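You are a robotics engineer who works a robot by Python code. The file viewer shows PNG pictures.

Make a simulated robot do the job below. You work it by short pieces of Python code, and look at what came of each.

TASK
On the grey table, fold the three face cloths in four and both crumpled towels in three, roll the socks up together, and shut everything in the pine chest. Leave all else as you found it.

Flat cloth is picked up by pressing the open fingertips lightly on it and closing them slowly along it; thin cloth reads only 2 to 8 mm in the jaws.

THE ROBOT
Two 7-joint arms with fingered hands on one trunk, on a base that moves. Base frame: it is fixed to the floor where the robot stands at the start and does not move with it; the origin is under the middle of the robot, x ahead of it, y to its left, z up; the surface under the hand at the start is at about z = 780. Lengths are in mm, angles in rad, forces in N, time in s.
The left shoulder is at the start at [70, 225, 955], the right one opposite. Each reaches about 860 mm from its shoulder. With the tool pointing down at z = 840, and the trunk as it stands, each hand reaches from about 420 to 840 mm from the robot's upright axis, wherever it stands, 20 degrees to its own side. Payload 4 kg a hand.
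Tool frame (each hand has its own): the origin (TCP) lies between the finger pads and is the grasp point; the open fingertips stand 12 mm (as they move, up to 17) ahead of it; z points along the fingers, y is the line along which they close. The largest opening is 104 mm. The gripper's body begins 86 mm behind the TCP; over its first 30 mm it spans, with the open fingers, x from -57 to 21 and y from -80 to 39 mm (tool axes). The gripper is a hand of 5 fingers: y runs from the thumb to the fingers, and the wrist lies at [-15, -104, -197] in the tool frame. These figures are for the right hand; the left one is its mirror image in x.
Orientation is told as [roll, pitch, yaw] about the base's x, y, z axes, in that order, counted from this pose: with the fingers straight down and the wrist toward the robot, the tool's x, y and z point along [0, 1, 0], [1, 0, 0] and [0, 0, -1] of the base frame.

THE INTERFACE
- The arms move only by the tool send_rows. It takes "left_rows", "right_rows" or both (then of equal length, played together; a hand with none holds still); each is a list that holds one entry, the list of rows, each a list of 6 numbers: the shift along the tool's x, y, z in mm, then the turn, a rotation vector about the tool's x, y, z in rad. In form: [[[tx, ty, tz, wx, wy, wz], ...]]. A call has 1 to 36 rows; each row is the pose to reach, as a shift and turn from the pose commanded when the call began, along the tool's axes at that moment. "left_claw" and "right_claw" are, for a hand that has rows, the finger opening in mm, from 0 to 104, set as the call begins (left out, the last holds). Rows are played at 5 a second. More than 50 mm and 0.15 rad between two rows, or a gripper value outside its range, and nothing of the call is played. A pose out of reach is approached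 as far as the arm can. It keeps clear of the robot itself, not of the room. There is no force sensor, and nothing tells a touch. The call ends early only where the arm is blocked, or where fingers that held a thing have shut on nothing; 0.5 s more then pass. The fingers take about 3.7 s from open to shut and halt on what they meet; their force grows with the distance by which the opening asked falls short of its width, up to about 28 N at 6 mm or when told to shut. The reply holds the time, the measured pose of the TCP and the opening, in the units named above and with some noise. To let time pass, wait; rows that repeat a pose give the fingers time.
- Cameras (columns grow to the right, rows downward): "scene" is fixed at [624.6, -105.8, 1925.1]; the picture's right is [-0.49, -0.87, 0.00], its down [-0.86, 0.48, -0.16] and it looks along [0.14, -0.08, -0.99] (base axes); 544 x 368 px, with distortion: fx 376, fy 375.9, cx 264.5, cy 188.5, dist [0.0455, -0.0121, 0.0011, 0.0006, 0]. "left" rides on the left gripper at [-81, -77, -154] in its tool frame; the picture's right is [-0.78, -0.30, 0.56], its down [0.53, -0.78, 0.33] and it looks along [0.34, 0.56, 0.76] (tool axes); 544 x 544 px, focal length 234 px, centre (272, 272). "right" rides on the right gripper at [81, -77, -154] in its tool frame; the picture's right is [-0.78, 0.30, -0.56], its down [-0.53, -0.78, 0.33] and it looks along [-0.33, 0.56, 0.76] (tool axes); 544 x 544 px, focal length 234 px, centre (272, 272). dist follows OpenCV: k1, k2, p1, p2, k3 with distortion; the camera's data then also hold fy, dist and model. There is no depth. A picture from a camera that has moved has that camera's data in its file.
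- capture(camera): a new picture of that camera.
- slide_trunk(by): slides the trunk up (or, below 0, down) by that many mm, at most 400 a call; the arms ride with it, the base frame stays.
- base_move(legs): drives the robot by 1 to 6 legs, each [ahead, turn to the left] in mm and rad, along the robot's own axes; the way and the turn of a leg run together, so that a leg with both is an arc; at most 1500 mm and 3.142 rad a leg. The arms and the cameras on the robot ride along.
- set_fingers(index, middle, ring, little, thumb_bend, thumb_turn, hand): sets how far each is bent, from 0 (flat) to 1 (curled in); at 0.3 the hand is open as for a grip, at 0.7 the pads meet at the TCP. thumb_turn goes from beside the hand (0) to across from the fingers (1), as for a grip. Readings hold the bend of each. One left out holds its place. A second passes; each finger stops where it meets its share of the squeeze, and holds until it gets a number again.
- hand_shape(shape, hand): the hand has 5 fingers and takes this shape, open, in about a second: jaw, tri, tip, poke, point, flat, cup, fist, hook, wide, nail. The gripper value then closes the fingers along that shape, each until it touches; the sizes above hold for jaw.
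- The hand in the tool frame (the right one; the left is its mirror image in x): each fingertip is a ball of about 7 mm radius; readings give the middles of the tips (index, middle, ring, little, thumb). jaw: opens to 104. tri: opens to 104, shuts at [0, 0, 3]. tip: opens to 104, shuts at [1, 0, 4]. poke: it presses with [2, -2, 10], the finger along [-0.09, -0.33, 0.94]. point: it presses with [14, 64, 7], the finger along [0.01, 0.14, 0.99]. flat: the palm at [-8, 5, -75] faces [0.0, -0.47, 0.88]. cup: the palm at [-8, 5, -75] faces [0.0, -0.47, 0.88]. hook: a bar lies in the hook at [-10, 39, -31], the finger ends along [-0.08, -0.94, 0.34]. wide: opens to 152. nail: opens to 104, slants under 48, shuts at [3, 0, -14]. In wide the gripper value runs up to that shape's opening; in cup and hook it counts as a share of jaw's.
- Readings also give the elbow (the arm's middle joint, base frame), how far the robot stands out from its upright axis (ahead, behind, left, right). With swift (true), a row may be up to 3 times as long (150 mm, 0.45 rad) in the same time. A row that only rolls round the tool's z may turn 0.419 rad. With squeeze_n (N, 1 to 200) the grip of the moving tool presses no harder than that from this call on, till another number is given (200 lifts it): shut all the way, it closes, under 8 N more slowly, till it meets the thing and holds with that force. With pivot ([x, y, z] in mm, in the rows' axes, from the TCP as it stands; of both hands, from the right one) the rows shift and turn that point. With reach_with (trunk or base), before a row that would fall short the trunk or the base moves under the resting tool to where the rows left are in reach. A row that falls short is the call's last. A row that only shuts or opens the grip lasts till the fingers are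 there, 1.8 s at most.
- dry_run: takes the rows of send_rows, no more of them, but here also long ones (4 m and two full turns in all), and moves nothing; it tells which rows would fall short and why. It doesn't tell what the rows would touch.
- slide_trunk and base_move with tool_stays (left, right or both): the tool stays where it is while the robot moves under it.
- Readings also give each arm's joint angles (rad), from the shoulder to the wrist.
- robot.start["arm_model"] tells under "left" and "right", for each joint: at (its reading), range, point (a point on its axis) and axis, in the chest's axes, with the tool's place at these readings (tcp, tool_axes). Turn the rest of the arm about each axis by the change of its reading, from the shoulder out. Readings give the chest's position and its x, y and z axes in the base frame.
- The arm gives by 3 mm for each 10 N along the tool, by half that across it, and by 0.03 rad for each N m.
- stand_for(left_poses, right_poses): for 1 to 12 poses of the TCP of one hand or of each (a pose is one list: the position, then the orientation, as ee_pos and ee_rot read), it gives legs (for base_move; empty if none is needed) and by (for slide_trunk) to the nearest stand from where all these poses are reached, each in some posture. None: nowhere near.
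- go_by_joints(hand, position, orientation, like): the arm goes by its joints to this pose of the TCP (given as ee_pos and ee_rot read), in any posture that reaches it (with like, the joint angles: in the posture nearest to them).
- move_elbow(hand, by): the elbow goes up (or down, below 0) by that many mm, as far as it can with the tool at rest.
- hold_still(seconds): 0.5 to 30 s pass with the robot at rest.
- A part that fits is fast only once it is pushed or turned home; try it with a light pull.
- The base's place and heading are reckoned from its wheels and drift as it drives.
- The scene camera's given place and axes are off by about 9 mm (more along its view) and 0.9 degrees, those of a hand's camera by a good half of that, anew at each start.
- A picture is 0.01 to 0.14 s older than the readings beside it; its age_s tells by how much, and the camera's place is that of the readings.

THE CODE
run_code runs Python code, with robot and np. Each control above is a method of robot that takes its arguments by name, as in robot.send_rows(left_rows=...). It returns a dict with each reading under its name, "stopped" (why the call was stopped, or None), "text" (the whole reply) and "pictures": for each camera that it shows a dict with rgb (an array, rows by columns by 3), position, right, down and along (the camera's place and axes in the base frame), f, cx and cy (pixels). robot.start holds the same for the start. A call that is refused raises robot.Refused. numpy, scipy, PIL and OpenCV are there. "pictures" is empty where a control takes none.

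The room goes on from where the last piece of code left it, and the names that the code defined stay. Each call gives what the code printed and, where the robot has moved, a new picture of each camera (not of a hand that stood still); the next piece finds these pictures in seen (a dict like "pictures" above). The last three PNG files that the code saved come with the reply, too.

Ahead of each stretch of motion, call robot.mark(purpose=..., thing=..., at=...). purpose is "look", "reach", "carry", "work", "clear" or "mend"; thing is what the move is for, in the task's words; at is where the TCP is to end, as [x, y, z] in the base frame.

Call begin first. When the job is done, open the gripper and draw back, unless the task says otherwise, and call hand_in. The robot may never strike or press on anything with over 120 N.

Request:
begin()

```text
The code runs in /workdir/runs/start0.
time_s: 0.0
left_ee_pos: [592.0, 150.2, 1154.3]
left_ee_rot: [-0.002, 0.0, 0.0]
left_opening: 103.7
left_shape: jaw
left_bend: [0.3, 0.3, 0.3, 0.3, 0.3, 0.97]
left_fingertips: [[-5.7, 58.1, 2.5], [11.2, 59.3, 4.2], [27.5, 59.4, -0.3], [43.5, 56.6, -19.3], [-0.4, -58.6, 2.5]]
left_joint angles: [2.285, 0.384, -1.473, 1.012, 1.56, -1.709, 0.632]
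left_elbow: [305.0, 330.0, 1161.0]
right_ee_pos: [513.9, -329.8, 1162.7]
right_ee_rot: [0.002, 0.0, 0.002]
right_opening: 103.7
right_shape: jaw
right_bend: [0.3, 0.3, 0.3, 0.3, 0.3, 0.97]
right_fingertips: [[6.5, 57.8, 3.6], [-11.5, 58.5, 4.0], [-27.5, 59.0, -1.1], [-42.4, 56.8, -18.2], [-0.3, -59.4, 1.9]]
right_joint angles: [-0.478, 2.342, 1.19, 1.253, 1.878, -1.62, 0.401]
right_elbow: [189.0, -449.0, 1167.0]
trunk travel left (down, up): [-450.0, 490.0]
robot x, y, heading: [-1.6, 1.0, -0.002]
stands out: [670.0, 270.0, 400.0, 520.0]
chest position: [0.2, -0.1, 954.7]
chest axes: [[1.0, 0.0, -0.0002], [0.0, 1.0, 0.0001], [0.0002, -0.0001, 1.0]]
at 0 s; pictures: scene, right, left
```

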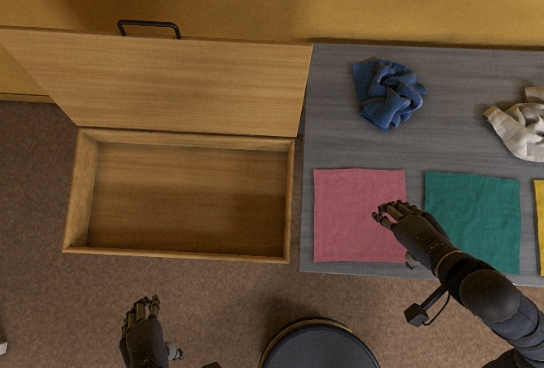

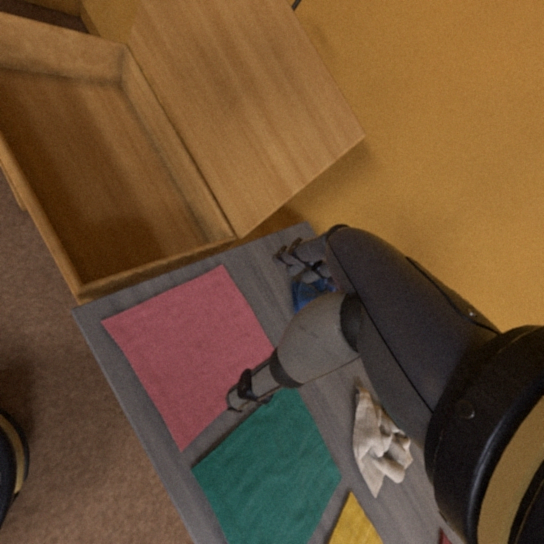

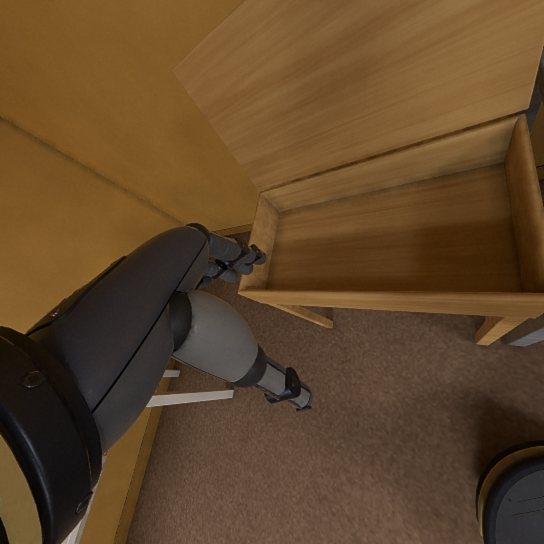

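```python
import cv2, json
from PIL import Image
s=robot.start
for k,v in s.items():
    if k=='pictures':
        for c,p in v.items():
            print(c,{a:(b if a!='rgb' else b.shape) for a,b in p.items()})
    elif k!='text': print(k,v)
print([m for m in dir(robot) if not m.startswith('_')])
for c in ['scene','right','left']:
    im=s['pictures'][c]['rgb']
    Image.fromarray(im).resize((im.shape[1]*(3 if c=='scene' else 2),im.shape[0]*(3 if c=='scene' else 2)),Image.LANCZOS).save(c+'_big.png')
```

```text
stopped None
time_s 0.0
left_ee_pos [592.0, 150.2, 1154.3]
left_ee_rot [-0.002, 0.0, 0.0]
left_opening 103.7
left_shape jaw
left_bend [0.3, 0.3, 0.3, 0.3, 0.3, 0.97]
left_fingertips [[-5.7, 58.1, 2.5], [11.2, 59.3, 4.2], [27.5, 59.4, -0.3], [43.5, 56.6, -19.3], [-0.4, -58.6, 2.5]]
left_joint angles [2.285, 0.384, -1.473, 1.012, 1.56, -1.709, 0.632]
left_elbow [305.0, 330.0, 1161.0]
right_ee_pos [513.9, -329.8, 1162.7]
right_ee_rot [0.002, 0.0, 0.002]
right_opening 103.7
right_shape jaw
right_bend [0.3, 0.3, 0.3, 0.3, 0.3, 0.97]
right_fingertips [[6.5, 57.8, 3.6], [-11.5, 58.5, 4.0], [-27.5, 59.0, -1.1], [-42.4, 56.8, -18.2], [-0.3, -59.4, 1.9]]
right_joint angles [-0.478, 2.342, 1.19, 1.253, 1.878, -1.62, 0.401]
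right_elbow [189.0, -449.0, 1167.0]
trunk travel left (down, up) [-450.0, 490.0]
robot x, y, heading [-1.6, 1.0, -0.002]
stands out [670.0, 270.0, 400.0, 520.0]
chest position [0.2, -0.1, 954.7]
chest axes [[1.0, 0.0, -0.0002], [0.0, 1.0, 0.0001], [0.0002, -0.0001, 1.0]]
scene {'position': array([ 624.6, -105.8, 1925.1]), 'right': array([-0.4858, -0.8741,  0.    ]), 'down': array([-0.8631,  0.4797, -0.1582]), 'along': array([ 0.1382, -0.0768, -0.9874]), 'f': 376.0, 'cx': 264.5, 'cy': 188.5, 'fy': 375.9, 'dist': array([ 0.0455, -0.0121,  0.0011,  0.0006,  0.    ]), 'model': 'radial', 'age_s': 0.078, 'rgb': (368, 544, 3)}
right {'position': array([ 437.3, -249.5, 1316.7]), 'right': array([ 0.2968, -0.777 ,  0.555 ]), 'down': array([-0.7769, -0.5345, -0.3329]), 'along': array([ 0.5554, -0.3323, -0.7623]), 'f': 234.4, 'cx': 272.0, 'cy': 272.0, 'age_s': 0.094, 'rgb': (544, 544, 3)}
left {'position': array([ 515.2,   69.2, 1308.2]), 'right': array([-0.2963, -0.7762, -0.5566]), 'down': array([-0.7771,  0.5348, -0.3321]), 'along': array([ 0.5554,  0.334 , -0.7616]), 'f': 234.4, 'cx': 272.0, 'cy': 272.0, 'age_s': 0.069, 'rgb': (544, 544, 3)}
arm_model {'left': {'at': [2.28499, 0.38467, -1.47358, 1.01316, 1.56032, -1.70868, 0.63216], 'range': [[-1.15192, 2.96706], [-0.40143, 2.56563], [-2.56563, 2.56563], [0.03491, 2.51327], [-2.86234, 2.86234], [-2.00713, 2.00713], [-3.00197, 3.00197]], 'point': [[69.8, 155.1, 0.1], [69.8, 225.1, 0.1], [139.1, 262.2, 60.2], [305.3, 330.5, 206.8], [370.0, 288.7, 272.4], [487.2, 165.5, 397.1], [520.3, 165.5, 353.2]], 'axis': [[0.0, -1.0, 0.0001], [-0.6552, 0.0001, 0.7555], [-0.7002, -0.3753, -0.6073], [0.6796, -0.0901, -0.728], [-0.556, 0.5841, -0.5913], [-0.4713, -0.8076, -0.3545], [-0.6017, 0.0005, 0.7987]], 'slides': [False, False, False, False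, False, False, False], 'tcp': [591.6, 150.4, 199.8], 'tool_axes': [[-0.0009, 1.0, -0.0013], [1.0, 0.0009, -0.0002], [-0.0002, -0.0013, -1.0]]}, 'right': {'at': [-0.47822, 2.34276, 1.18962, 1.25245, 1.87867, -1.61932, 0.4016], 'range': [[-1.15192, 2.96706], [-0.40143, 2.56563], [-2.56563, 2.56563], [0.03491, 2.51327], [-2.86234, 2.86234], [-2.00713, 2.00713], [-3.00197, 3.00197]], 'point': [[69.8, -154.9, 0.1], [69.8, -224.9, 0.1], [101.6, -295.9, 61.4], [188.5, -448.4, 212.9], [260.5, -427.3, 280.8], [409.1, -344.9, 405.6], [442.2, -344.9, 361.6]], 'axis': [[0.0, -1.0, 0.0001], [-0.8879, 0.0, 0.4601], [0.321, -0.7165, 0.6194], [-0.7015, 0.2596, 0.6637], [0.7048, 0.3908, 0.5921], [0.3133, -0.9203, 0.2344], [0.6016, 0.0013, -0.7988]], 'slides': [False, False, False, False, False, False, False], 'tcp': [513.4, -329.7, 208.3], 'tool_axes': [[-0.0011, 1.0, 0.0008], [1.0, 0.0011, -0.0003], [-0.0003, 0.0008, -1.0]]}}
['Refused', 'start']
at 0 s; pictures: scene_big.png, right_big.png, left_big.png
```

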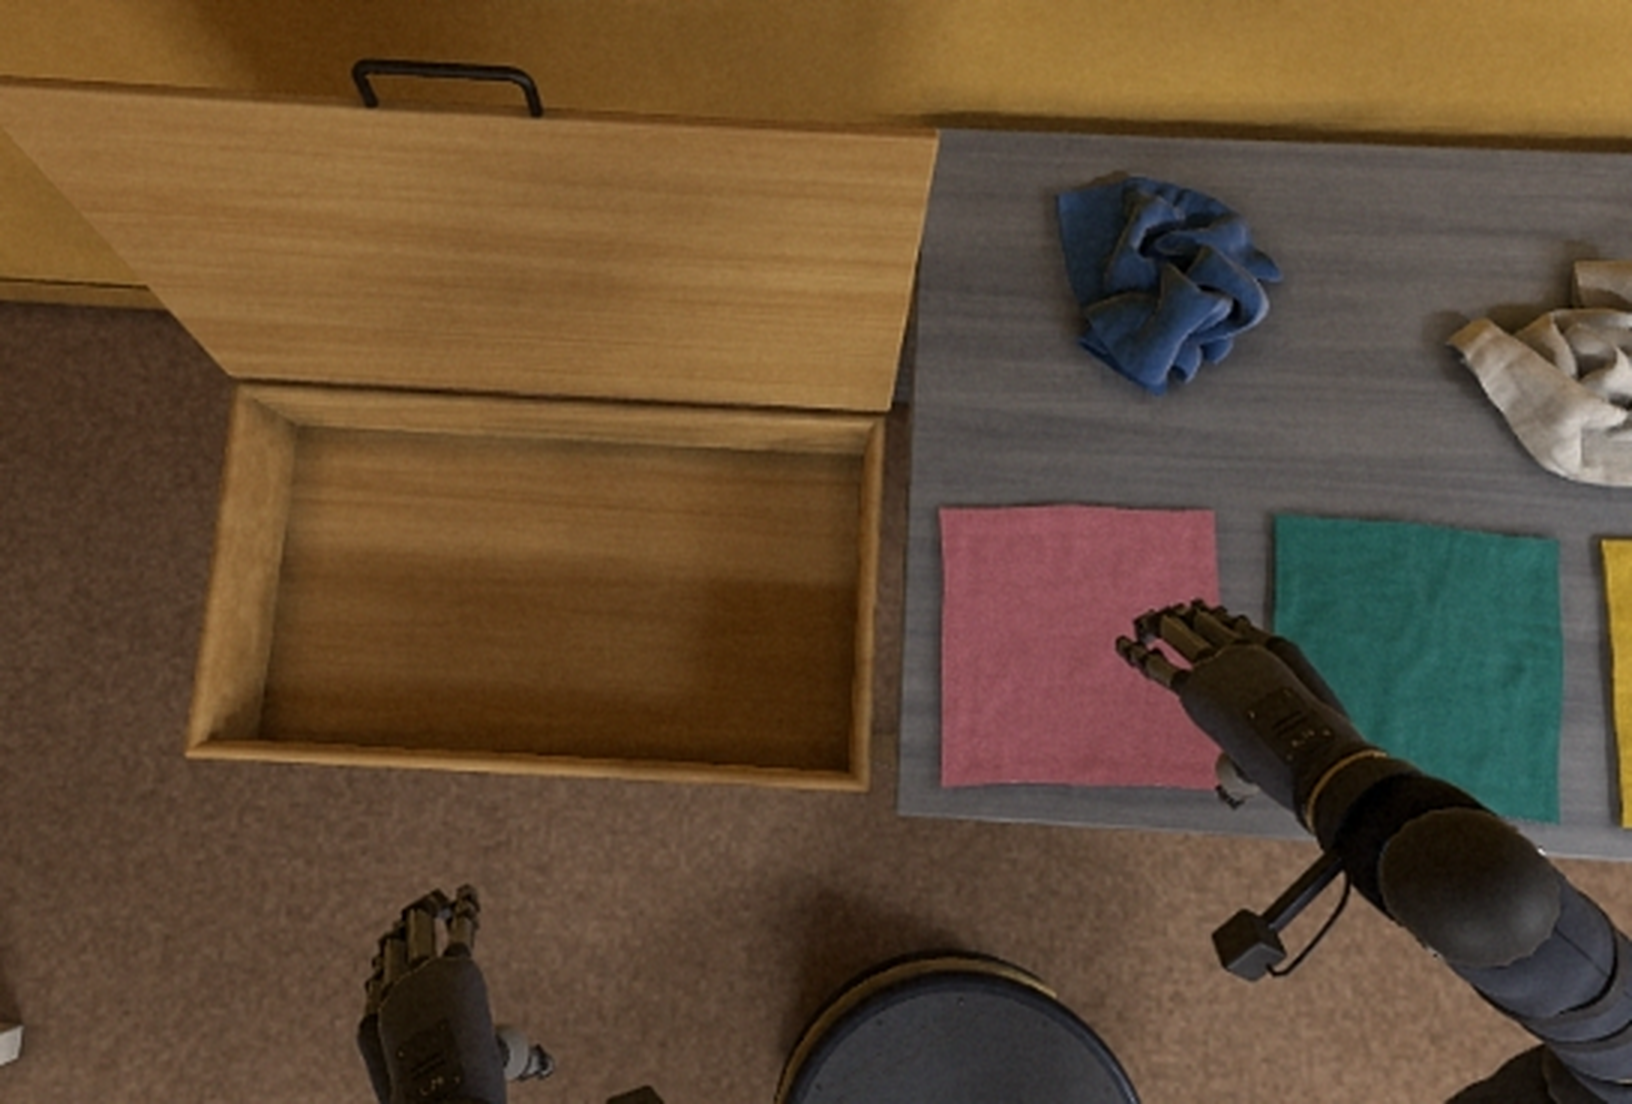

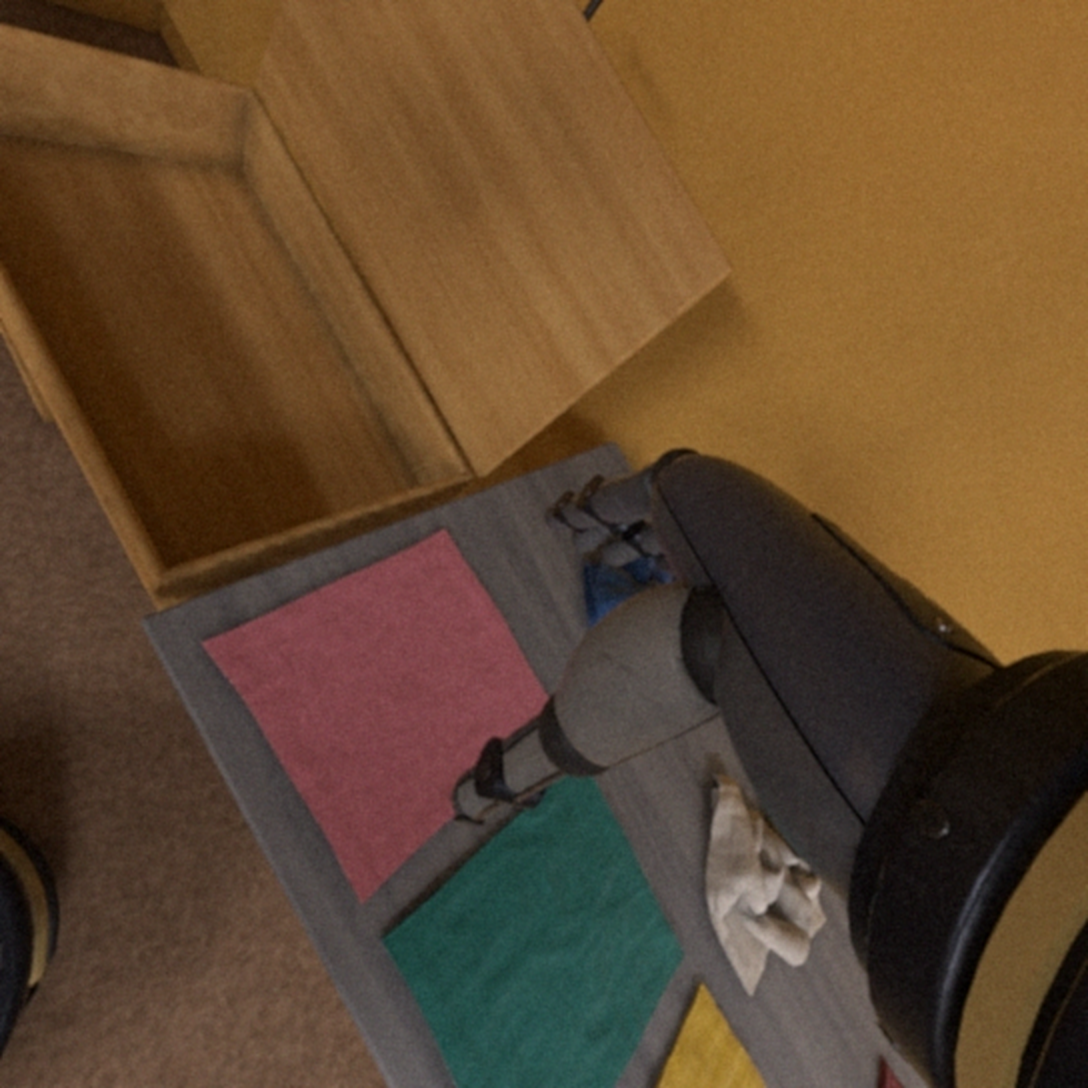

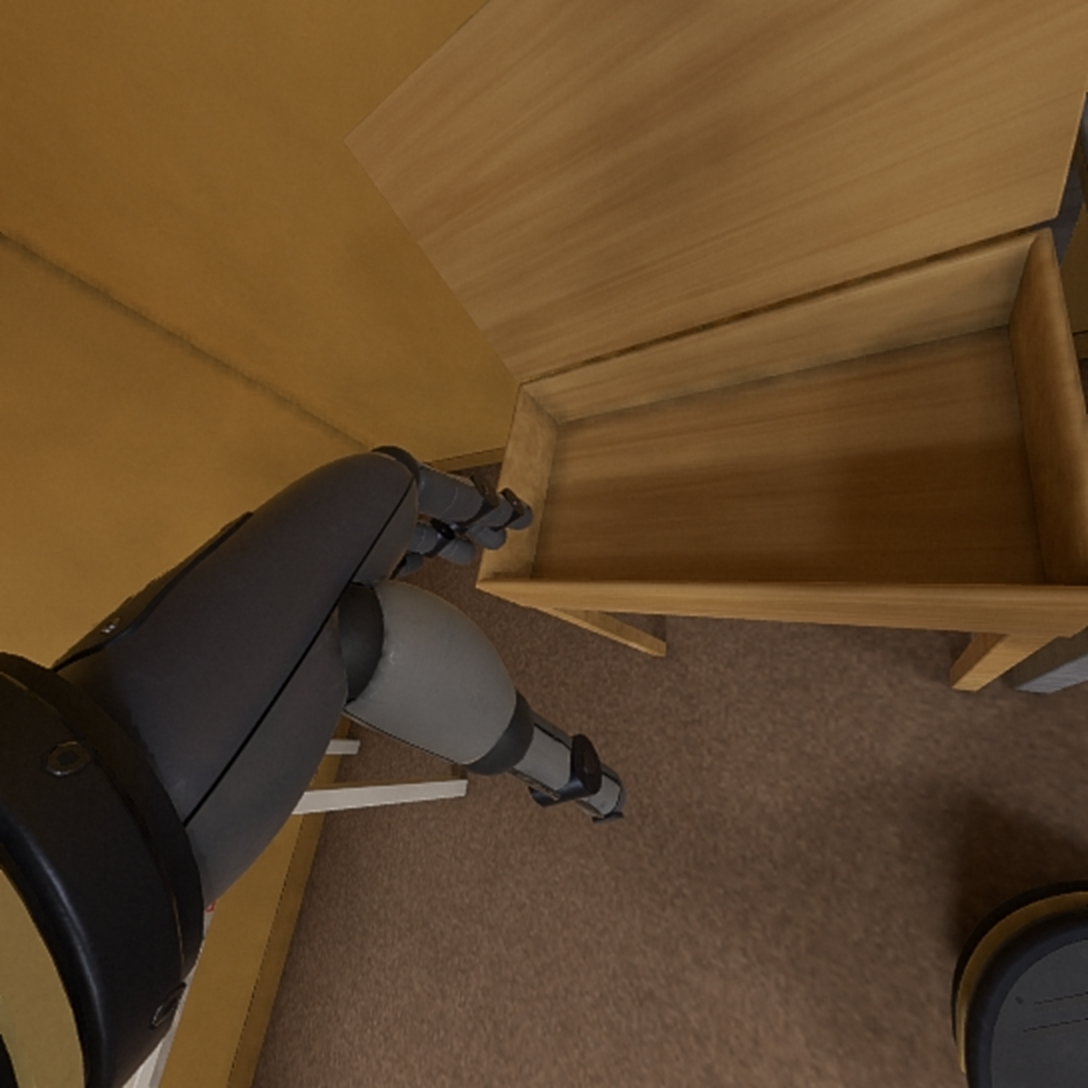

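```python
from scipy.spatial.transform import Rotation as Rot
import time
def Kd(p):
    K=np.array([[p['f'],0,p['cx']],[0,p.get('fy',p['f']),p['cy']],[0,0,1.]])
    return K,np.array(p.get('dist',np.zeros(5)),float)
def Rc(p):
    R=np.array([p['right'],p['down'],p['along']],float).T
    u,s_,vt=np.linalg.svd(R); return u@vt
def ray(p,uv):
    K,d=Kd(p)
    x=cv2.undistortPoints(np.array(uv,float).reshape(-1,1,2),K,d).reshape(-1,2)
    v=np.c_[x,np.ones(len(x))]@Rc(p).T
    return v/np.linalg.norm(v,axis=1,keepdims=True)
def onz(p,uv,z):
    v=ray(p,uv); o=np.array(p['position'],float)
    r=o+v*((z-o[2])/v[:,2])[:,None]
    return r[0] if np.ndim(uv)==1 else r
def proj(p,P):
    K,d=Kd(p); P=np.array(P,float); one=P.ndim==1
    X=(P.reshape(-1,3)-p['position'])@Rc(p)
    uv=cv2.projectPoints(X.reshape(-1,1,3),np.zeros(3),np.zeros(3),K,d)[0].reshape(-1,2)
    uv[X[:,2]<=1]=-1e4
    return uv[0] if one else uv
def tri(obs):
    A=np.zeros((3,3));b=np.zeros(3)
    for p,uv in obs:
        v=ray(p,uv)[0];M=np.eye(3)-np.outer(v,v);A+=M;b+=M@p['position']
    X=np.linalg.solve(A,b)
    return X,[round(float(np.linalg.norm(proj(p,X)-uv)),1) for p,uv in obs]
np.set_printoptions(precision=1,suppress=True,linewidth=160)
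P0=robot.start['pictures'];S,Rr,L=P0['scene'],P0['right'],P0['left']
def s3(u,v): return [(u+.5)/3-.5,(v+.5)/3-.5]
def s2(u,v): return [(u+.5)/2-.5,(v+.5)/2-.5]
pts={'tabFL':[(S,s3(899,814)),(Rr,s2(144,619))],
'pinkFL':[(S,s3(942,786)),(Rr,s2(202,642))],
'pinkBL':[(S,s3(940,508)),(Rr,s2(445,529))],
'greenFL':[(Rr,s2(384,938))],
'greenBR':[(S,s3(1560,540)),(Rr,s2(685,955))],
'yelBL':[(S,s3(1601,539)),(Rr,s2(701,984))],
'chestFL':[(S,s3(187,755)),(L,s2(476,585))],
'chestFR':[(S,s3(868,791)),(Rr,s2(158,600))],
'chestBR':[(S,s3(885,417)),(Rr,s2(472,478)),(L,s2(1050,229))],
'chestBL':[(S,s3(240,384)),(Rr,s2(250,90)),(L,s2(522,385))],
'floorBL':[(S,s3(297,426)),(Rr,s2(243,172)),(L,s2(558,425))],
'floorBR':[(S,s3(862,456)),(L,s2(1010,325))],
'lidTR':[(S,s3(938,131)),(Rr,s2(731,270))],
'lidBR':[(S,s3(890,410)),(Rr,s2(480,476)),(L,s2(1057,218))],
'lidBL':[(S,s3(231,376)),(L,s2(519,382))],
}
for k,o in pts.items():
    if len(o)>1: print(k,*tri(o))
    else: print(k,onz(*o[0],780))
for n,uv in dict(tabFL=(899,814),tabFR=(1630,858),tabBL=(940,130),tabBR=(1630,153),pFL=(942,786),pBL=(940,508),pBR=(1214,511),gBL=(1276,515),gBR=(1560,540),gFR=(1558,822),blue=(1170,280),white=(1570,380)).items():
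    print(n,onz(S,s3(*uv),780))
print(onz(S,s3(960,952),300),onz(S,s3(960,952),200))
```

```text
tabFL [ 514.  -157.6  805.7] [3.0, 6.5]
pinkFL [ 516.6 -205.7  806. ] [3.4, 6.8]
pinkBL [ 765.9 -351.5  768.2] [2.4, 2.8]
greenFL [ 350.9 -473.9  780. ]
greenBR [ 420.  -915.   741.7] [2.3, 3.1]
yelBL [ 397.8 -954.1  739.5] [3.2, 4.4]
chestFL [908.7 426.4 785. ] [2.5, 2.1]
chestFR [ 543.3 -144.   742. ] [2.9, 5.9]
chestBR [ 884.7 -354.6  746.7] [2.4, 3.0, 1.9]
chestBL [1248.1  232.1  754.3] [2.4, 2.2, 1.9]
floorBL [1241.8  233.6  623. ] [2.4, 1.5, 2.4]
floorBR [ 886.7 -341.7  617. ] [0.5, 0.9]
lidTR [ 963.5 -408.1 1156.4] [2.6, 2.7]
lidBR [ 887.6 -361.5  754.9] [2.3, 2.5, 1.3]
lidBL [1257.9  232.6  762.6] [1.8, 1.4]
tabFL [ 517.7 -164.7  780. ]
tabFR [ 144.9 -761.3  780. ]
tabBL [1129.  -567.2  780. ]
tabBR [  743.6 -1189.    780. ]
pFL [ 520.6 -215.7  780. ]
pBL [ 765.4 -356.4  780. ]
pBR [ 625.9 -600.6  780. ]
gBL [ 591.8 -653.2  780. ]
gBR [ 432.6 -886.   780. ]
gFR [ 204.7 -721.8  780. ]
blue [ 861.  -693.9  780. ]
white [ 566.5 -991.8  780. ]
[ 272.8 -170.3  300. ] [ 251.1 -174.3  200. ]
at 0 s; pictures: none, as the robot has not moved
```

```python
import os
print(os.cpu_count())
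def cap(c,n=1):
    ims=[]
    for i in range(n):
        r=robot.capture(camera=c); p=r['pictures'][c]; ims.append(p['rgb'].astype(np.float32))
    p=dict(p); p['rgb']=np.clip(np.mean(ims,0)+.5,0,255).astype(np.uint8); p['r']={k:v for k,v in r.items() if k not in('pictures','text')}
    return p
t=time.time()
S=cap('scene',4);print(time.time()-t);Rr=cap('right',4);L=cap('left',4);print(time.time()-t)
print(S['r'].keys(), S['r'].get('time_s'))
def zoom(p,box,k,name,marks=None,grid=None,gain=1.0):
    x0,y0,x1,y1=box
    im=p['rgb'] if isinstance(p,dict) else p
    c=cv2.resize(im[y0:y1,x0:x1],None,fx=k,fy=k,interpolation=cv2.INTER_CUBIC)
    if gain!=1: c=(255*(c/255.)**(1/gain)).astype(np.uint8)
    if grid:
        for x in range(-(-x0//grid)*grid,x1,grid):
            X=int((x-x0+.5)*k); cv2.line(c,(X,0),(X,8),(255,255,0),1); cv2.putText(c,str(x),(X+2,18),0,.4,(255,255,0),1)
        for y in range(-(-y0//grid)*grid,y1,grid):
            Y=int((y-y0+.5)*k); cv2.line(c,(0,Y),(8,Y),(255,255,0),1); cv2.putText(c,str(y),(10,Y+4),0,.4,(255,255,0),1)
    if marks is not None:
        for m in marks:
            cv2.drawMarker(c,(int((m[0]-x0+.5)*k),int((m[1]-y0+.5)*k)),(0,255,0),cv2.MARKER_CROSS,9,1)
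    if name: Image.fromarray(c).save(name)
    return c
def Rtool(rot):
    return Rot.from_euler('xyz',rot).as_matrix()@np.array([[0,1,0],[1,0,0],[0,0,-1.]]).T
def tips(r,h):
    return np.array(r[h+'_ee_pos'])+np.array(r[h+'_fingertips'])@Rtool(r[h+'_ee_rot']).T
r0=robot.start
zoom(S,(330,40,544,300),5,'a.png',marks=proj(S,tips(r0,'right')),gain=1.4)
zoom(Rr,(200,200,380,440),4,'b.png',marks=proj(Rr,tips(r0,'right')),gain=1.4)
zoom(L,(170,200,350,440),4,'c.png',marks=proj(L,tips(r0,'left')),gain=1.4)
```

```text
2
1.0659701824188232
3.156735897064209
dict_keys(['stopped', 'taken']) None
at 0 s; pictures: a.png, b.png, c.png
```

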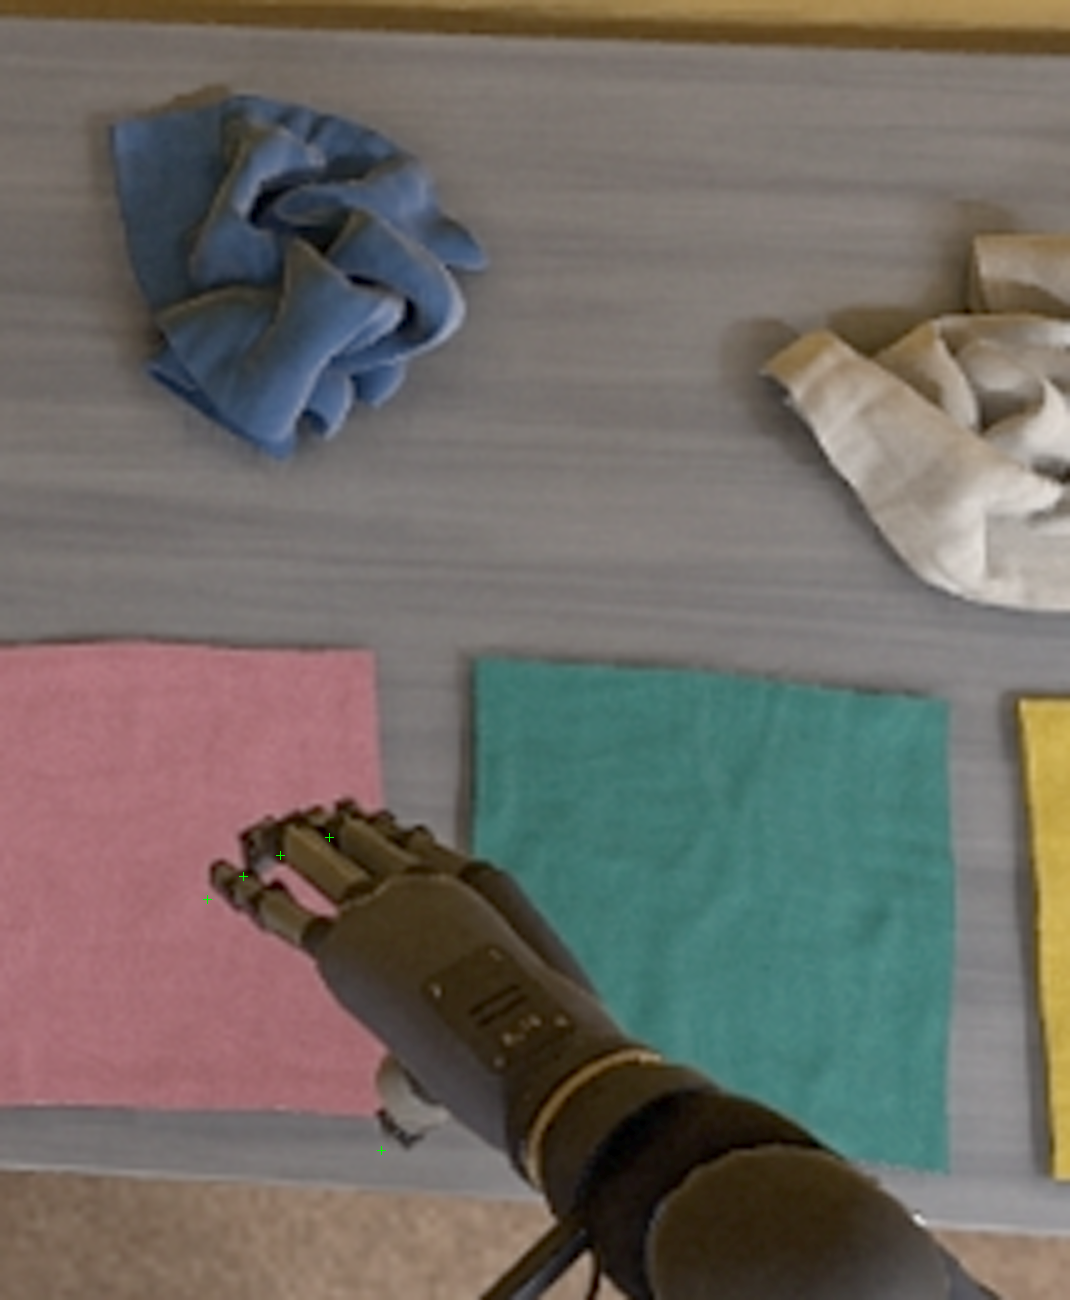

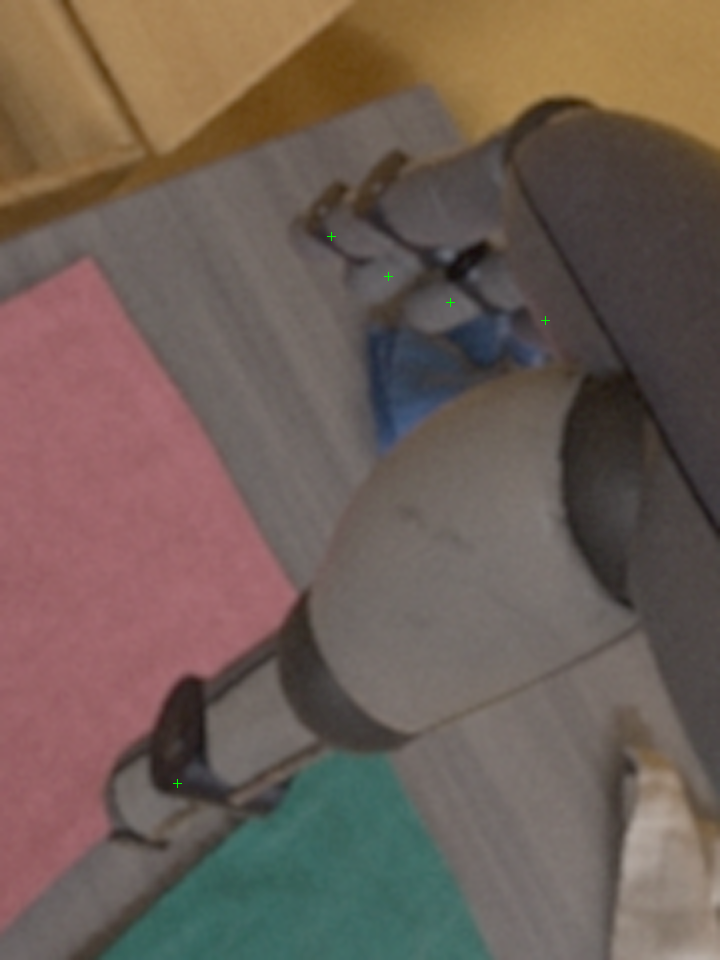

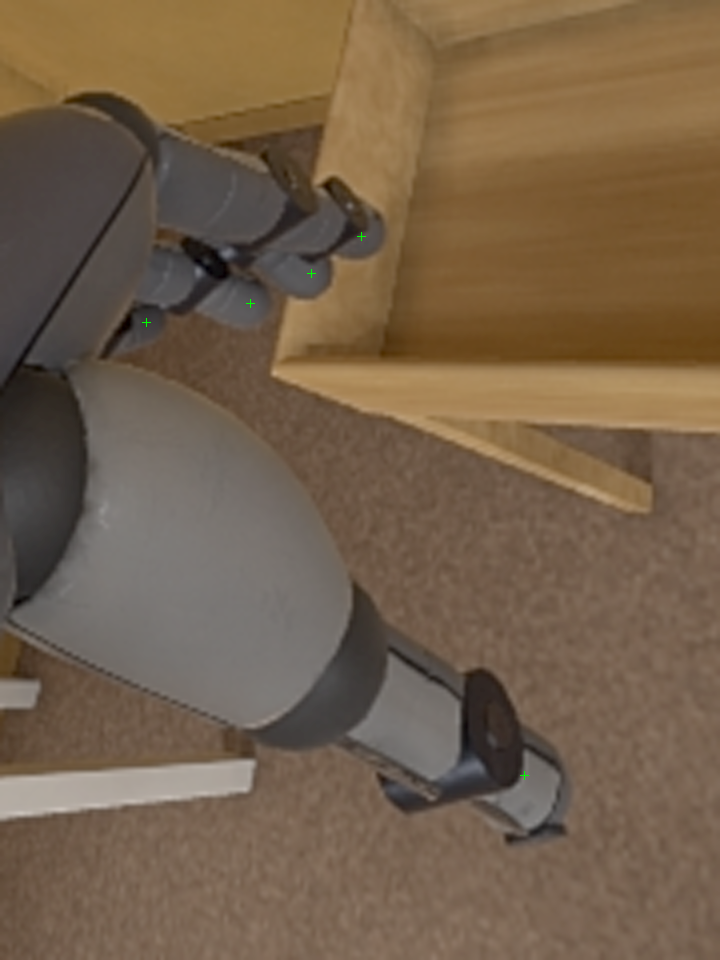

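```python
def montage(items,name,h=12,k=7,cols=8):
    tiles=[]
    for lab,p,uv in items:
        im=p['rgb']
        M=np.array([[k,0,h*k-uv[0]*k],[0,k,h*k-uv[1]*k]],float)
        c=cv2.warpAffine(im,M,(2*h*k,2*h*k),flags=cv2.INTER_CUBIC)
        c=c.astype(np.float32); lo,hi=np.percentile(c,1),np.percentile(c,99.5); c=np.clip((c-lo)/(hi-lo+1)*230+20,0,255).astype(np.uint8)
        cv2.drawMarker(c,(h*k,h*k),(0,255,0),cv2.MARKER_CROSS,11,1); cv2.putText(c,lab,(2,12),0,.42,(255,255,255),1)
        c[-1]=0;c[:,-1]=0
        tiles.append(c)
    while len(tiles)%cols: tiles.append(np.zeros_like(tiles[0]))
    Image.fromarray(np.vstack([np.hstack(tiles[i:i+cols]) for i in range(0,len(tiles),cols)])).save(name)
CM={'S':S,'R':Rr,'L':L}
ob={'tabFL':{'S':s3(899,814),'R':s2(144,619)},
'pinkFL':{'S':s3(942,786),'R':s2(202,642)},
'pinkBL':{'S':s3(940,508),'R':s2(445,529)},
'greenBR':{'S':s3(1560,540),'R':s2(685,955)},
'yelBL':{'S':s3(1601,539),'R':s2(701,984)},
'chestFL':{'S':s3(187,755),'L':s2(476,585)},
'chestFRi':{'S':s3(852,773),'R':s2(163,576)},
'chestBR':{'S':s3(885,417),'R':s2(472,478),'L':s2(1050,229)},
'chestBL':{'S':s3(240,384),'R':s2(250,90),'L':s2(522,385)},
'floorBL':{'S':s3(297,426),'R':s2(243,172),'L':s2(558,425)},
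'floorBR':{'S':s3(862,456),'L':s2(1010,325)},
'lidTR':{'S':s3(938,131),'R':s2(731,270)},
'lidBR':{'S':s3(890,410),'R':s2(480,476),'L':s2(1057,218)},
'lidBL':{'S':s3(231,376),'L':s2(519,382)},
'blueC':{'S':s3(1058,195),'R':s2(584,565)},
}
montage([(k+c,CM[c],uv) for k,o in ob.items() for c,uv in o.items()],'a.png')
```

```text
at 0 s; pictures: a.png
```

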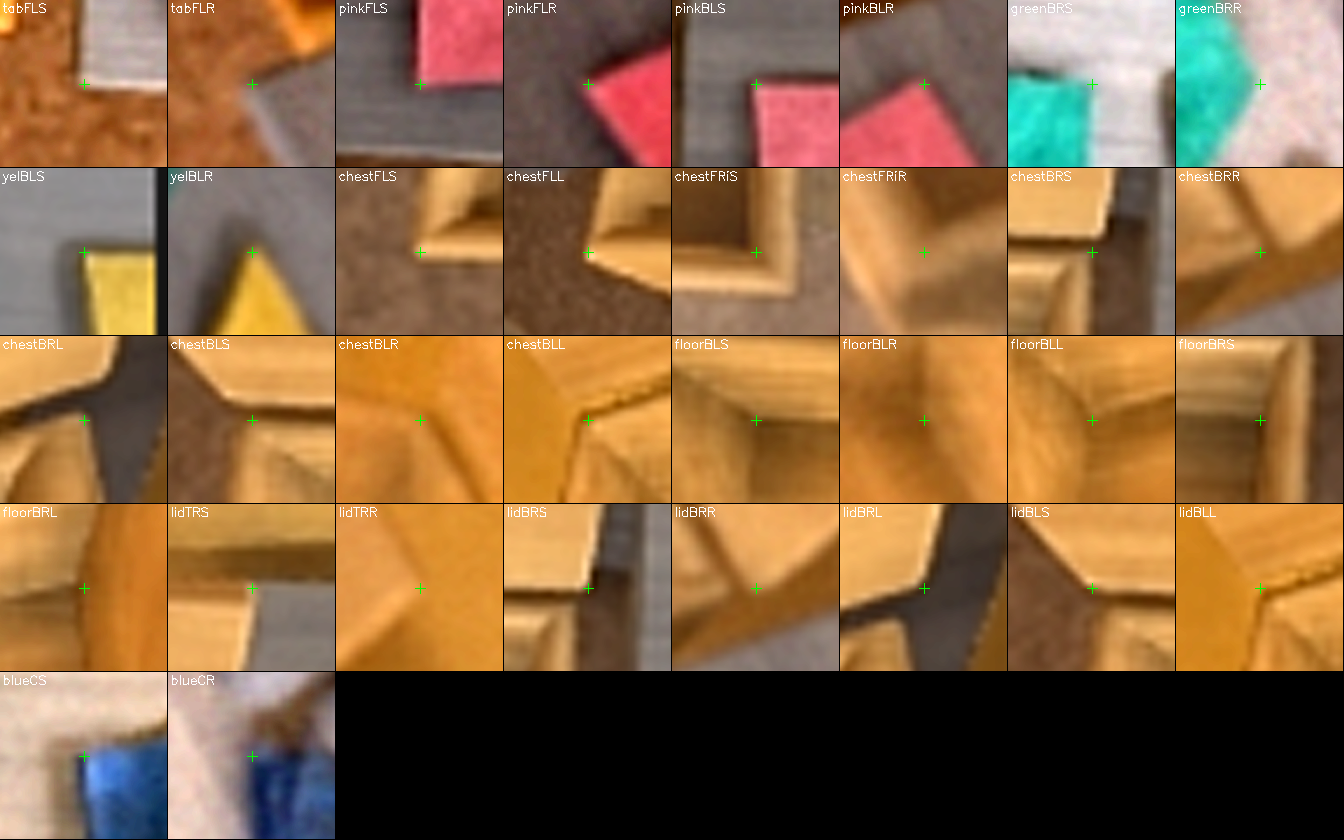

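```python
from scipy.optimize import least_squares
def adj(k,c,du,dv): ob[k][c]=[ob[k][c][0]+du,ob[k][c][1]+dv]
adj('tabFL','S',-.4,.2);adj('tabFL','R',-1.2,.3);adj('pinkFL','R',-.5,0);adj('pinkBL','R',0,-.3);adj('pinkBL','S',-.3,0)
adj('greenBR','S',0,-.4);adj('greenBR','R',-.6,-.9);adj('yelBL','R',0,-.8);adj('chestFL','S',0,.8);adj('chestFL','L',0,.8)
adj('chestFRi','S',-1,0);adj('chestFRi','R',1.3,-2.5);adj('lidTR','S',.6,.8);adj('lidTR','R',.5,-.5);adj('lidBR','S',0,.4);adj('lidBR','R',-.4,.4);adj('lidBL','L',-.3,.8)
adj('floorBL','S',-.5,0);adj('floorBL','L',-.7,0);adj('floorBR','L',-.5,0);adj('blueC','S',-.3,-.5)
del ob['chestBL']['R'],ob['floorBL']['R']
views={'S0':('scene',S,0),'R0':('right',Rr,0),'L0':('left',L,0)}
OBS=[(k,c+'0',uv) for k,o in ob.items() for c,uv in o.items()]
ZG={'tabFL':('tab',0),'pinkFL':('tab',3),'pinkBL':('tab',3),'greenBR':('tab',3),'yelBL':('tab',3),'chestFL':('rim',-2),'chestFRi':('rim',-2),'chestBR':('rim',-2),'chestBL':('rim',-2),'floorBL':('flo',0),'floorBR':('flo',0),'lidBR':('lidb',0),'lidBL':('lidb',0)}
CORR={c:np.zeros(6) for c in('scene','right','left')}
def corr(p,c,x=None):
    x=CORR[c] if x is None else x
    R=Rc(p); R2=R@Rot.from_rotvec(x[:3]/1000).as_matrix()
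    q=dict(p); q['position']=np.array(p['position'])+R@x[3:]; q['right'],q['down'],q['along']=R2.T
    return q
def drift(p,d):
    if d is None: return p
    R=Rot.from_euler('z',d[2]/1000).as_matrix(); q=dict(p)
    q['position']=R@p['position']+[d[0],d[1],0]
    for k in('right','down','along'): q[k]=R@p[k]
    return q
def BA(OBS,ZG,ztab=(780,8),verbose=True,known=[]):
    names=sorted({o[0] for o in OBS}); zs=sorted({g[0] for g in ZG.values()}); grp=sorted({v[2] for v in views.values()}-{0})
    X0=[]
    for n in names:
        o=[(corr(views[v][1],views[v][0]),uv) for k,v,uv in OBS if k==n]
        X0.append(tri(o)[0] if len(o)>1 else onz(*o[0],780))
    z0=[np.mean([X0[names.index(k)][2] for k in ZG if ZG[k][0]==g and k in names]) for g in zs]
    x0=np.r_[CORR['scene'],CORR['right'],CORR['left'],np.zeros(3*len(grp)),z0,np.ravel(X0)]
    def un(x):
        C=dict(scene=x[:6],right=x[6:12],left=x[12:18]); i=18
        D={g:x[i+3*j:i+3*j+3] for j,g in enumerate(grp)}; i+=3*len(grp)
        Z=dict(zip(zs,x[i:i+len(zs)])); i+=len(zs)
        return C,D,Z,dict(zip(names,x[i:].reshape(-1,3)))
    def f(x):
        C,D,Z,X=un(x); V={v:drift(corr(p,c,C[c]),D.get(g)) for v,(c,p,g) in views.items()}
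        r=[(proj(V[v],X[k])-uv)/.6 for k,v,uv in OBS]
        r+=[(proj(V[v],P)-uv)/sg for v,P,uv,sg in known]
        r+=[[(X[k][2]-Z[g]-dz)/1.5] for k,(g,dz) in ZG.items() if k in X]
        r+=[C['scene']/[9,9,9,5,5,9],C['right']/[5.5,5.5,5.5,3,3,4],C['left']/[5.5,5.5,5.5,3,3,4],[(Z['tab']-ztab[0])/ztab[1]]]
        r+=[d/[15,15,20] for d in D.values()]
        return np.concatenate(r)
    s=least_squares(f,x0,loss='soft_l1',f_scale=2.)
    C,D,Z,X=un(s.x); cov=np.linalg.inv(s.jac.T@s.jac); sd=un(np.sqrt(np.diag(cov)))
    if verbose:
        for c in C: print(c,C[c],sd[0][c])
        print('drift',D);print({g:(round(Z[g],1),round(sd[2][g],1)) for g in Z}); 
        r=s.fun[:2*len(OBS)].reshape(-1,2)*.6; print('rms',np.sqrt((r**2).mean()),[(OBS[i][:2],r[i]) for i in range(len(r)) if np.abs(r[i]).max()>1.2])
    return C,D,Z,X
# fingertip ball centres seen by own hand cameras
def z4(u,v,x0,y0): return [(u+.5)/4-.5+x0,(v+.5)/4-.5+y0]
tl=tips(r0,'left');tr=tips(r0,'right')
known=[('L0',tl[0],z4(359,231,170,200),1.5),('L0',tl[1],z4(306,272,170,200),1.5),('L0',tl[2],z4(244,300,170,200),1.5),
('R0',tr[0],z4(317,237,200,200),1.5),('R0',tr[1],z4(372,281,200,200),1.5),('R0',tr[2],z4(435,307,200,200),1.5)]
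C,D,Z,X=BA(OBS,ZG,known=known)
for k in X: print(k,X[k])
```

```text
scene [-9.8 -3.4  8.4 -4.9 -1.5 -6.6] [4.6 3.8 4.  4.1 4.6 5.8]
right [5.8 3.8 1.5 2.7 0.2 1.4] [4.5 4.4 3.7 1.3 1.3 2.9]
left [ 0.1  1.7  2.3  0.7  0.9 -0.5] [4.2 4.  3.3 1.3 1.2 2.9]
drift {}
{'flo': (np.float64(639.9), np.float64(9.3)), 'lidb': (np.float64(763.9), np.float64(6.9)), 'rim': (np.float64(760.7), np.float64(6.7)), 'tab': (np.float64(786.6), np.float64(5.6))}
rms 0.5707270109661838 [(('chestFRi', 'S0'), array([1.4, 0.2])), (('blueC', 'S0'), array([-2. ,  0.3])), (('blueC', 'R0'), array([2.5, 1.2]))]
blueC [1105.4 -774.8  443.9]
chestBL [1248.   234.5  758.8]
chestBR [ 877.3 -347.7  758.8]
chestFL [919.  449.4 759.2]
chestFRi [ 567.4 -130.5  758. ]
floorBL [1232.9  236.5  639.8]
floorBR [ 873.1 -327.   640. ]
greenBR [ 423.4 -865.   789.4]
lidBL [1256.7  238.2  763.4]
lidBR [ 880.2 -354.8  764.5]
lidTR [ 954.1 -402.4 1164.2]
pinkBL [ 758.9 -342.3  789.6]
pinkFL [ 517.  -199.2  789.9]
tabFL [ 514.3 -149.5  786.6]
yelBL [ 401.9 -900.2  789.5]
at 0 s; pictures: none, as the robot has not moved
```

```python
OBS=[o for o in OBS if o[0]!='blueC']
C,D,Z,X=BA(OBS,ZG,known=known); CORR.update(C); ZT=Z['tab']
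Sc=corr(S,'scene')
# table front edge direction
def edge_pts(p,a,b,n=25,w=4):
    g=cv2.GaussianBlur(p['rgb'].astype(np.float32),(0,0),.7); a=np.array(a,float);b=np.array(b,float)
    d=(b-a)/np.linalg.norm(b-a); nn=np.array([-d[1],d[0]]); out=[]
    ts=np.arange(-w,w+.01,.25)
    for s_ in np.linspace(0,1,n):
        c=a+(b-a)*s_
        q=c+ts[:,None,None]*nn+np.arange(-2,3)[None,:,None]*d
        v=cv2.remap(g,q[...,0].astype(np.float32),q[...,1].astype(np.float32),cv2.INTER_LINEAR).mean(1)
        gr=np.linalg.norm(np.gradient(v,axis=0),axis=1); wgt=np.clip(gr-gr.max()*.7,0,None)
        out.append(c+nn*(ts*wgt).sum()/wgt.sum())
    return np.array(out)
E=onz(Sc,edge_pts(S,s3(910,815),s3(1280,835)),ZT); E=np.r_[E,onz(Sc,edge_pts(S,s3(1580,855),s3(1620,857),n=5),ZT)]
u,s_,vt=np.linalg.svd(E[:,:2]-E[:,:2].mean(0)); d=vt[0]*np.sign(vt[0][1]); TH=np.arctan2(-d[0],d[1]); print('TH',TH,np.degrees(TH))
RT=Rot.from_euler('z',TH).as_matrix()
def toT(p): return np.array(p,float)@RT
def frT(p): return np.array(p,float)@RT.T
print(toT(E)[::5]); 
for k in X: print(k,toT(X[k]))
for n,uv in dict(tabBL=(940,130),tabBR=(1630,153),pBR=(1214,511),gBL=(1276,515),gFR=(1558,822),blue=(1170,280),white=(1570,380)).items(): print(n,toT(onz(Sc,s3(*uv),ZT+3)))
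for z in (150,250,350): print(z,onz(Sc,[s3(776,1100),s3(830,1005),s3(960,952),s3(1080,1010),s3(1140,1100)],z))
def top(p,X0,X1,Y0,Y1,z=None,k=1.,step=50,gain=1.3,name=None,marks=None,lines=True):
    z=ZT+3 if z is None else z
    xs=np.arange(X1,X0,-1/k); ys=np.arange(Y1,Y0,-1/k)
    G=np.stack([np.repeat(xs[:,None],len(ys),1),np.repeat(ys[None],len(xs),0),np.full((len(xs),len(ys)),z)],-1).reshape(-1,3)
    Xc=(frT(G)-p['position'])@Rc(p); K,d=Kd(p); zz=np.maximum(Xc[:,2],1); x=Xc[:,0]/zz;y=Xc[:,1]/zz;r2=np.minimum(x*x+y*y,3)
    f=1+d[0]*r2+d[1]*r2*r2; xd=x*f+2*d[2]*x*y+d[3]*(r2+2*x*x); yd=y*f+d[2]*(r2+2*y*y)+2*d[3]*x*y
    U=np.clip(K[0,0]*xd+K[0,2],-99,999).reshape(len(xs),-1).astype(np.float32);V=np.clip(K[1,1]*yd+K[1,2],-99,999).reshape(len(xs),-1).astype(np.float32)
    c=cv2.remap(p['rgb'],U,V,cv2.INTER_CUBIC); c=(255*(c/255.)**(1/gain)).astype(np.uint8)
    if step:
        for x in range(int(-(-X0//step)*step),int(X1),step):
            v=int((X1-x)*k); cv2.putText(c,str(x),(0,v+4),0,.38,(255,255,0),1)
            for y in range(int(-(-Y0//step)*step),int(Y1),step):
                if lines: cv2.circle(c,(int((Y1-y)*k),v),1,(255,255,255),-1)
        for y in range(int(-(-Y0//step)*step),int(Y1),step*(1 if step*k>40 else 2)):
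            cv2.putText(c,str(y),(int((Y1-y)*k)-14,11),0,.38,(255,255,0),1)
    if marks is not None:
        for m in marks: cv2.drawMarker(c,(int((Y1-m[1])*k),int((X1-m[0])*k)),(0,255,0),cv2.MARKER_CROSS,9,1)
    if name: Image.fromarray(c).save(name)
    return c
top(Sc,450,1300,-700,950,k=.8,step=100,name='a.png');
top(corr(Rr,'right'),450,1300,-1400,250,k=.8,step=100,name='b.png');
```

```text
scene [-8.  -2.3  9.9 -6.9  1.2 -6.1] [4.5 3.9 4.  4.3 4.6 5.7]
right [6.1 0.1 2.  3.6 0.3 1.1] [4.5 4.2 3.7 1.3 1.3 2.9]
left [0.3 1.5 3.4 0.7 0.9 0.4] [4.1 4.  3.3 1.3 1.2 2.9]
drift {}
{'flo': (np.float64(638.6), np.float64(9.2)), 'lidb': (np.float64(763.6), np.float64(6.8)), 'rim': (np.float64(760.3), np.float64(6.6)), 'tab': (np.float64(785.2), np.float64(5.5))}
rms 0.36138900199316343 [(('chestFRi', 'S0'), array([1.4, 0.5]))]
TH -0.5714186645330531 -32.73987781274577
[[ 510.5  141.6  785.2]
 [ 509.4   65.5  785.2]
 [ 510.4  -10.2  785.2]
 [ 511.8  -85.5  785.2]
 [ 511.3 -160.2  785.2]
 [ 510.5 -503.   785.2]]
chestBL [923.3 872.4 758.3]
chestBR [925.  182.7 758.4]
chestFL [530.4 875.6 758.8]
chestFRi [546.5 198.3 757.5]
floorBL [909.9 866.5 638.5]
floorBR [911.1 197.6 638.7]
greenBR [ 823.1 -498.3  788. ]
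lidBL [928.6 880.2 763. ]
lidBR [931.2 178.3 764.2]
lidTR [1019.   177.8 1163.8]
pinkBL [822.8 123.3 788.3]
pinkFL [541.4 113.  788.6]
tabFL [512.2 153.5 785.3]
yelBL [ 824.  -539.5  788.2]
tabBL [1238.4  138.6  788.2]
tabBR [1242.1 -585.8  788.2]
pBR [ 833.9 -156.4  788.2]
gBL [ 833.1 -218.8  788.2]
gFR [ 543.6 -482.6  788.2]
blue [1080.5 -109.8  788.2]
white [ 990.4 -515.5  788.2]
150 [[ 186.1  190.8  150. ]
 [ 261.1   55.5  150. ]
 [ 230.4 -152.9  150. ]
 [  72.9 -266.   150. ]
 [ -75.  -275.9  150. ]]
250 [[ 210.8  174.5  250. ]
 [ 281.6   46.8  250. ]
 [ 252.6 -149.8  250. ]
 [ 103.9 -256.6  250. ]
 [ -35.6 -265.9  250. ]]
350 [[ 235.5  158.3  350. ]
 [ 302.1   38.2  350. ]
 [ 274.8 -146.8  350. ]
 [ 135.  -247.2  350. ]
 [   3.7 -256.   350. ]]
at 0 s; pictures: a.png, b.png
```

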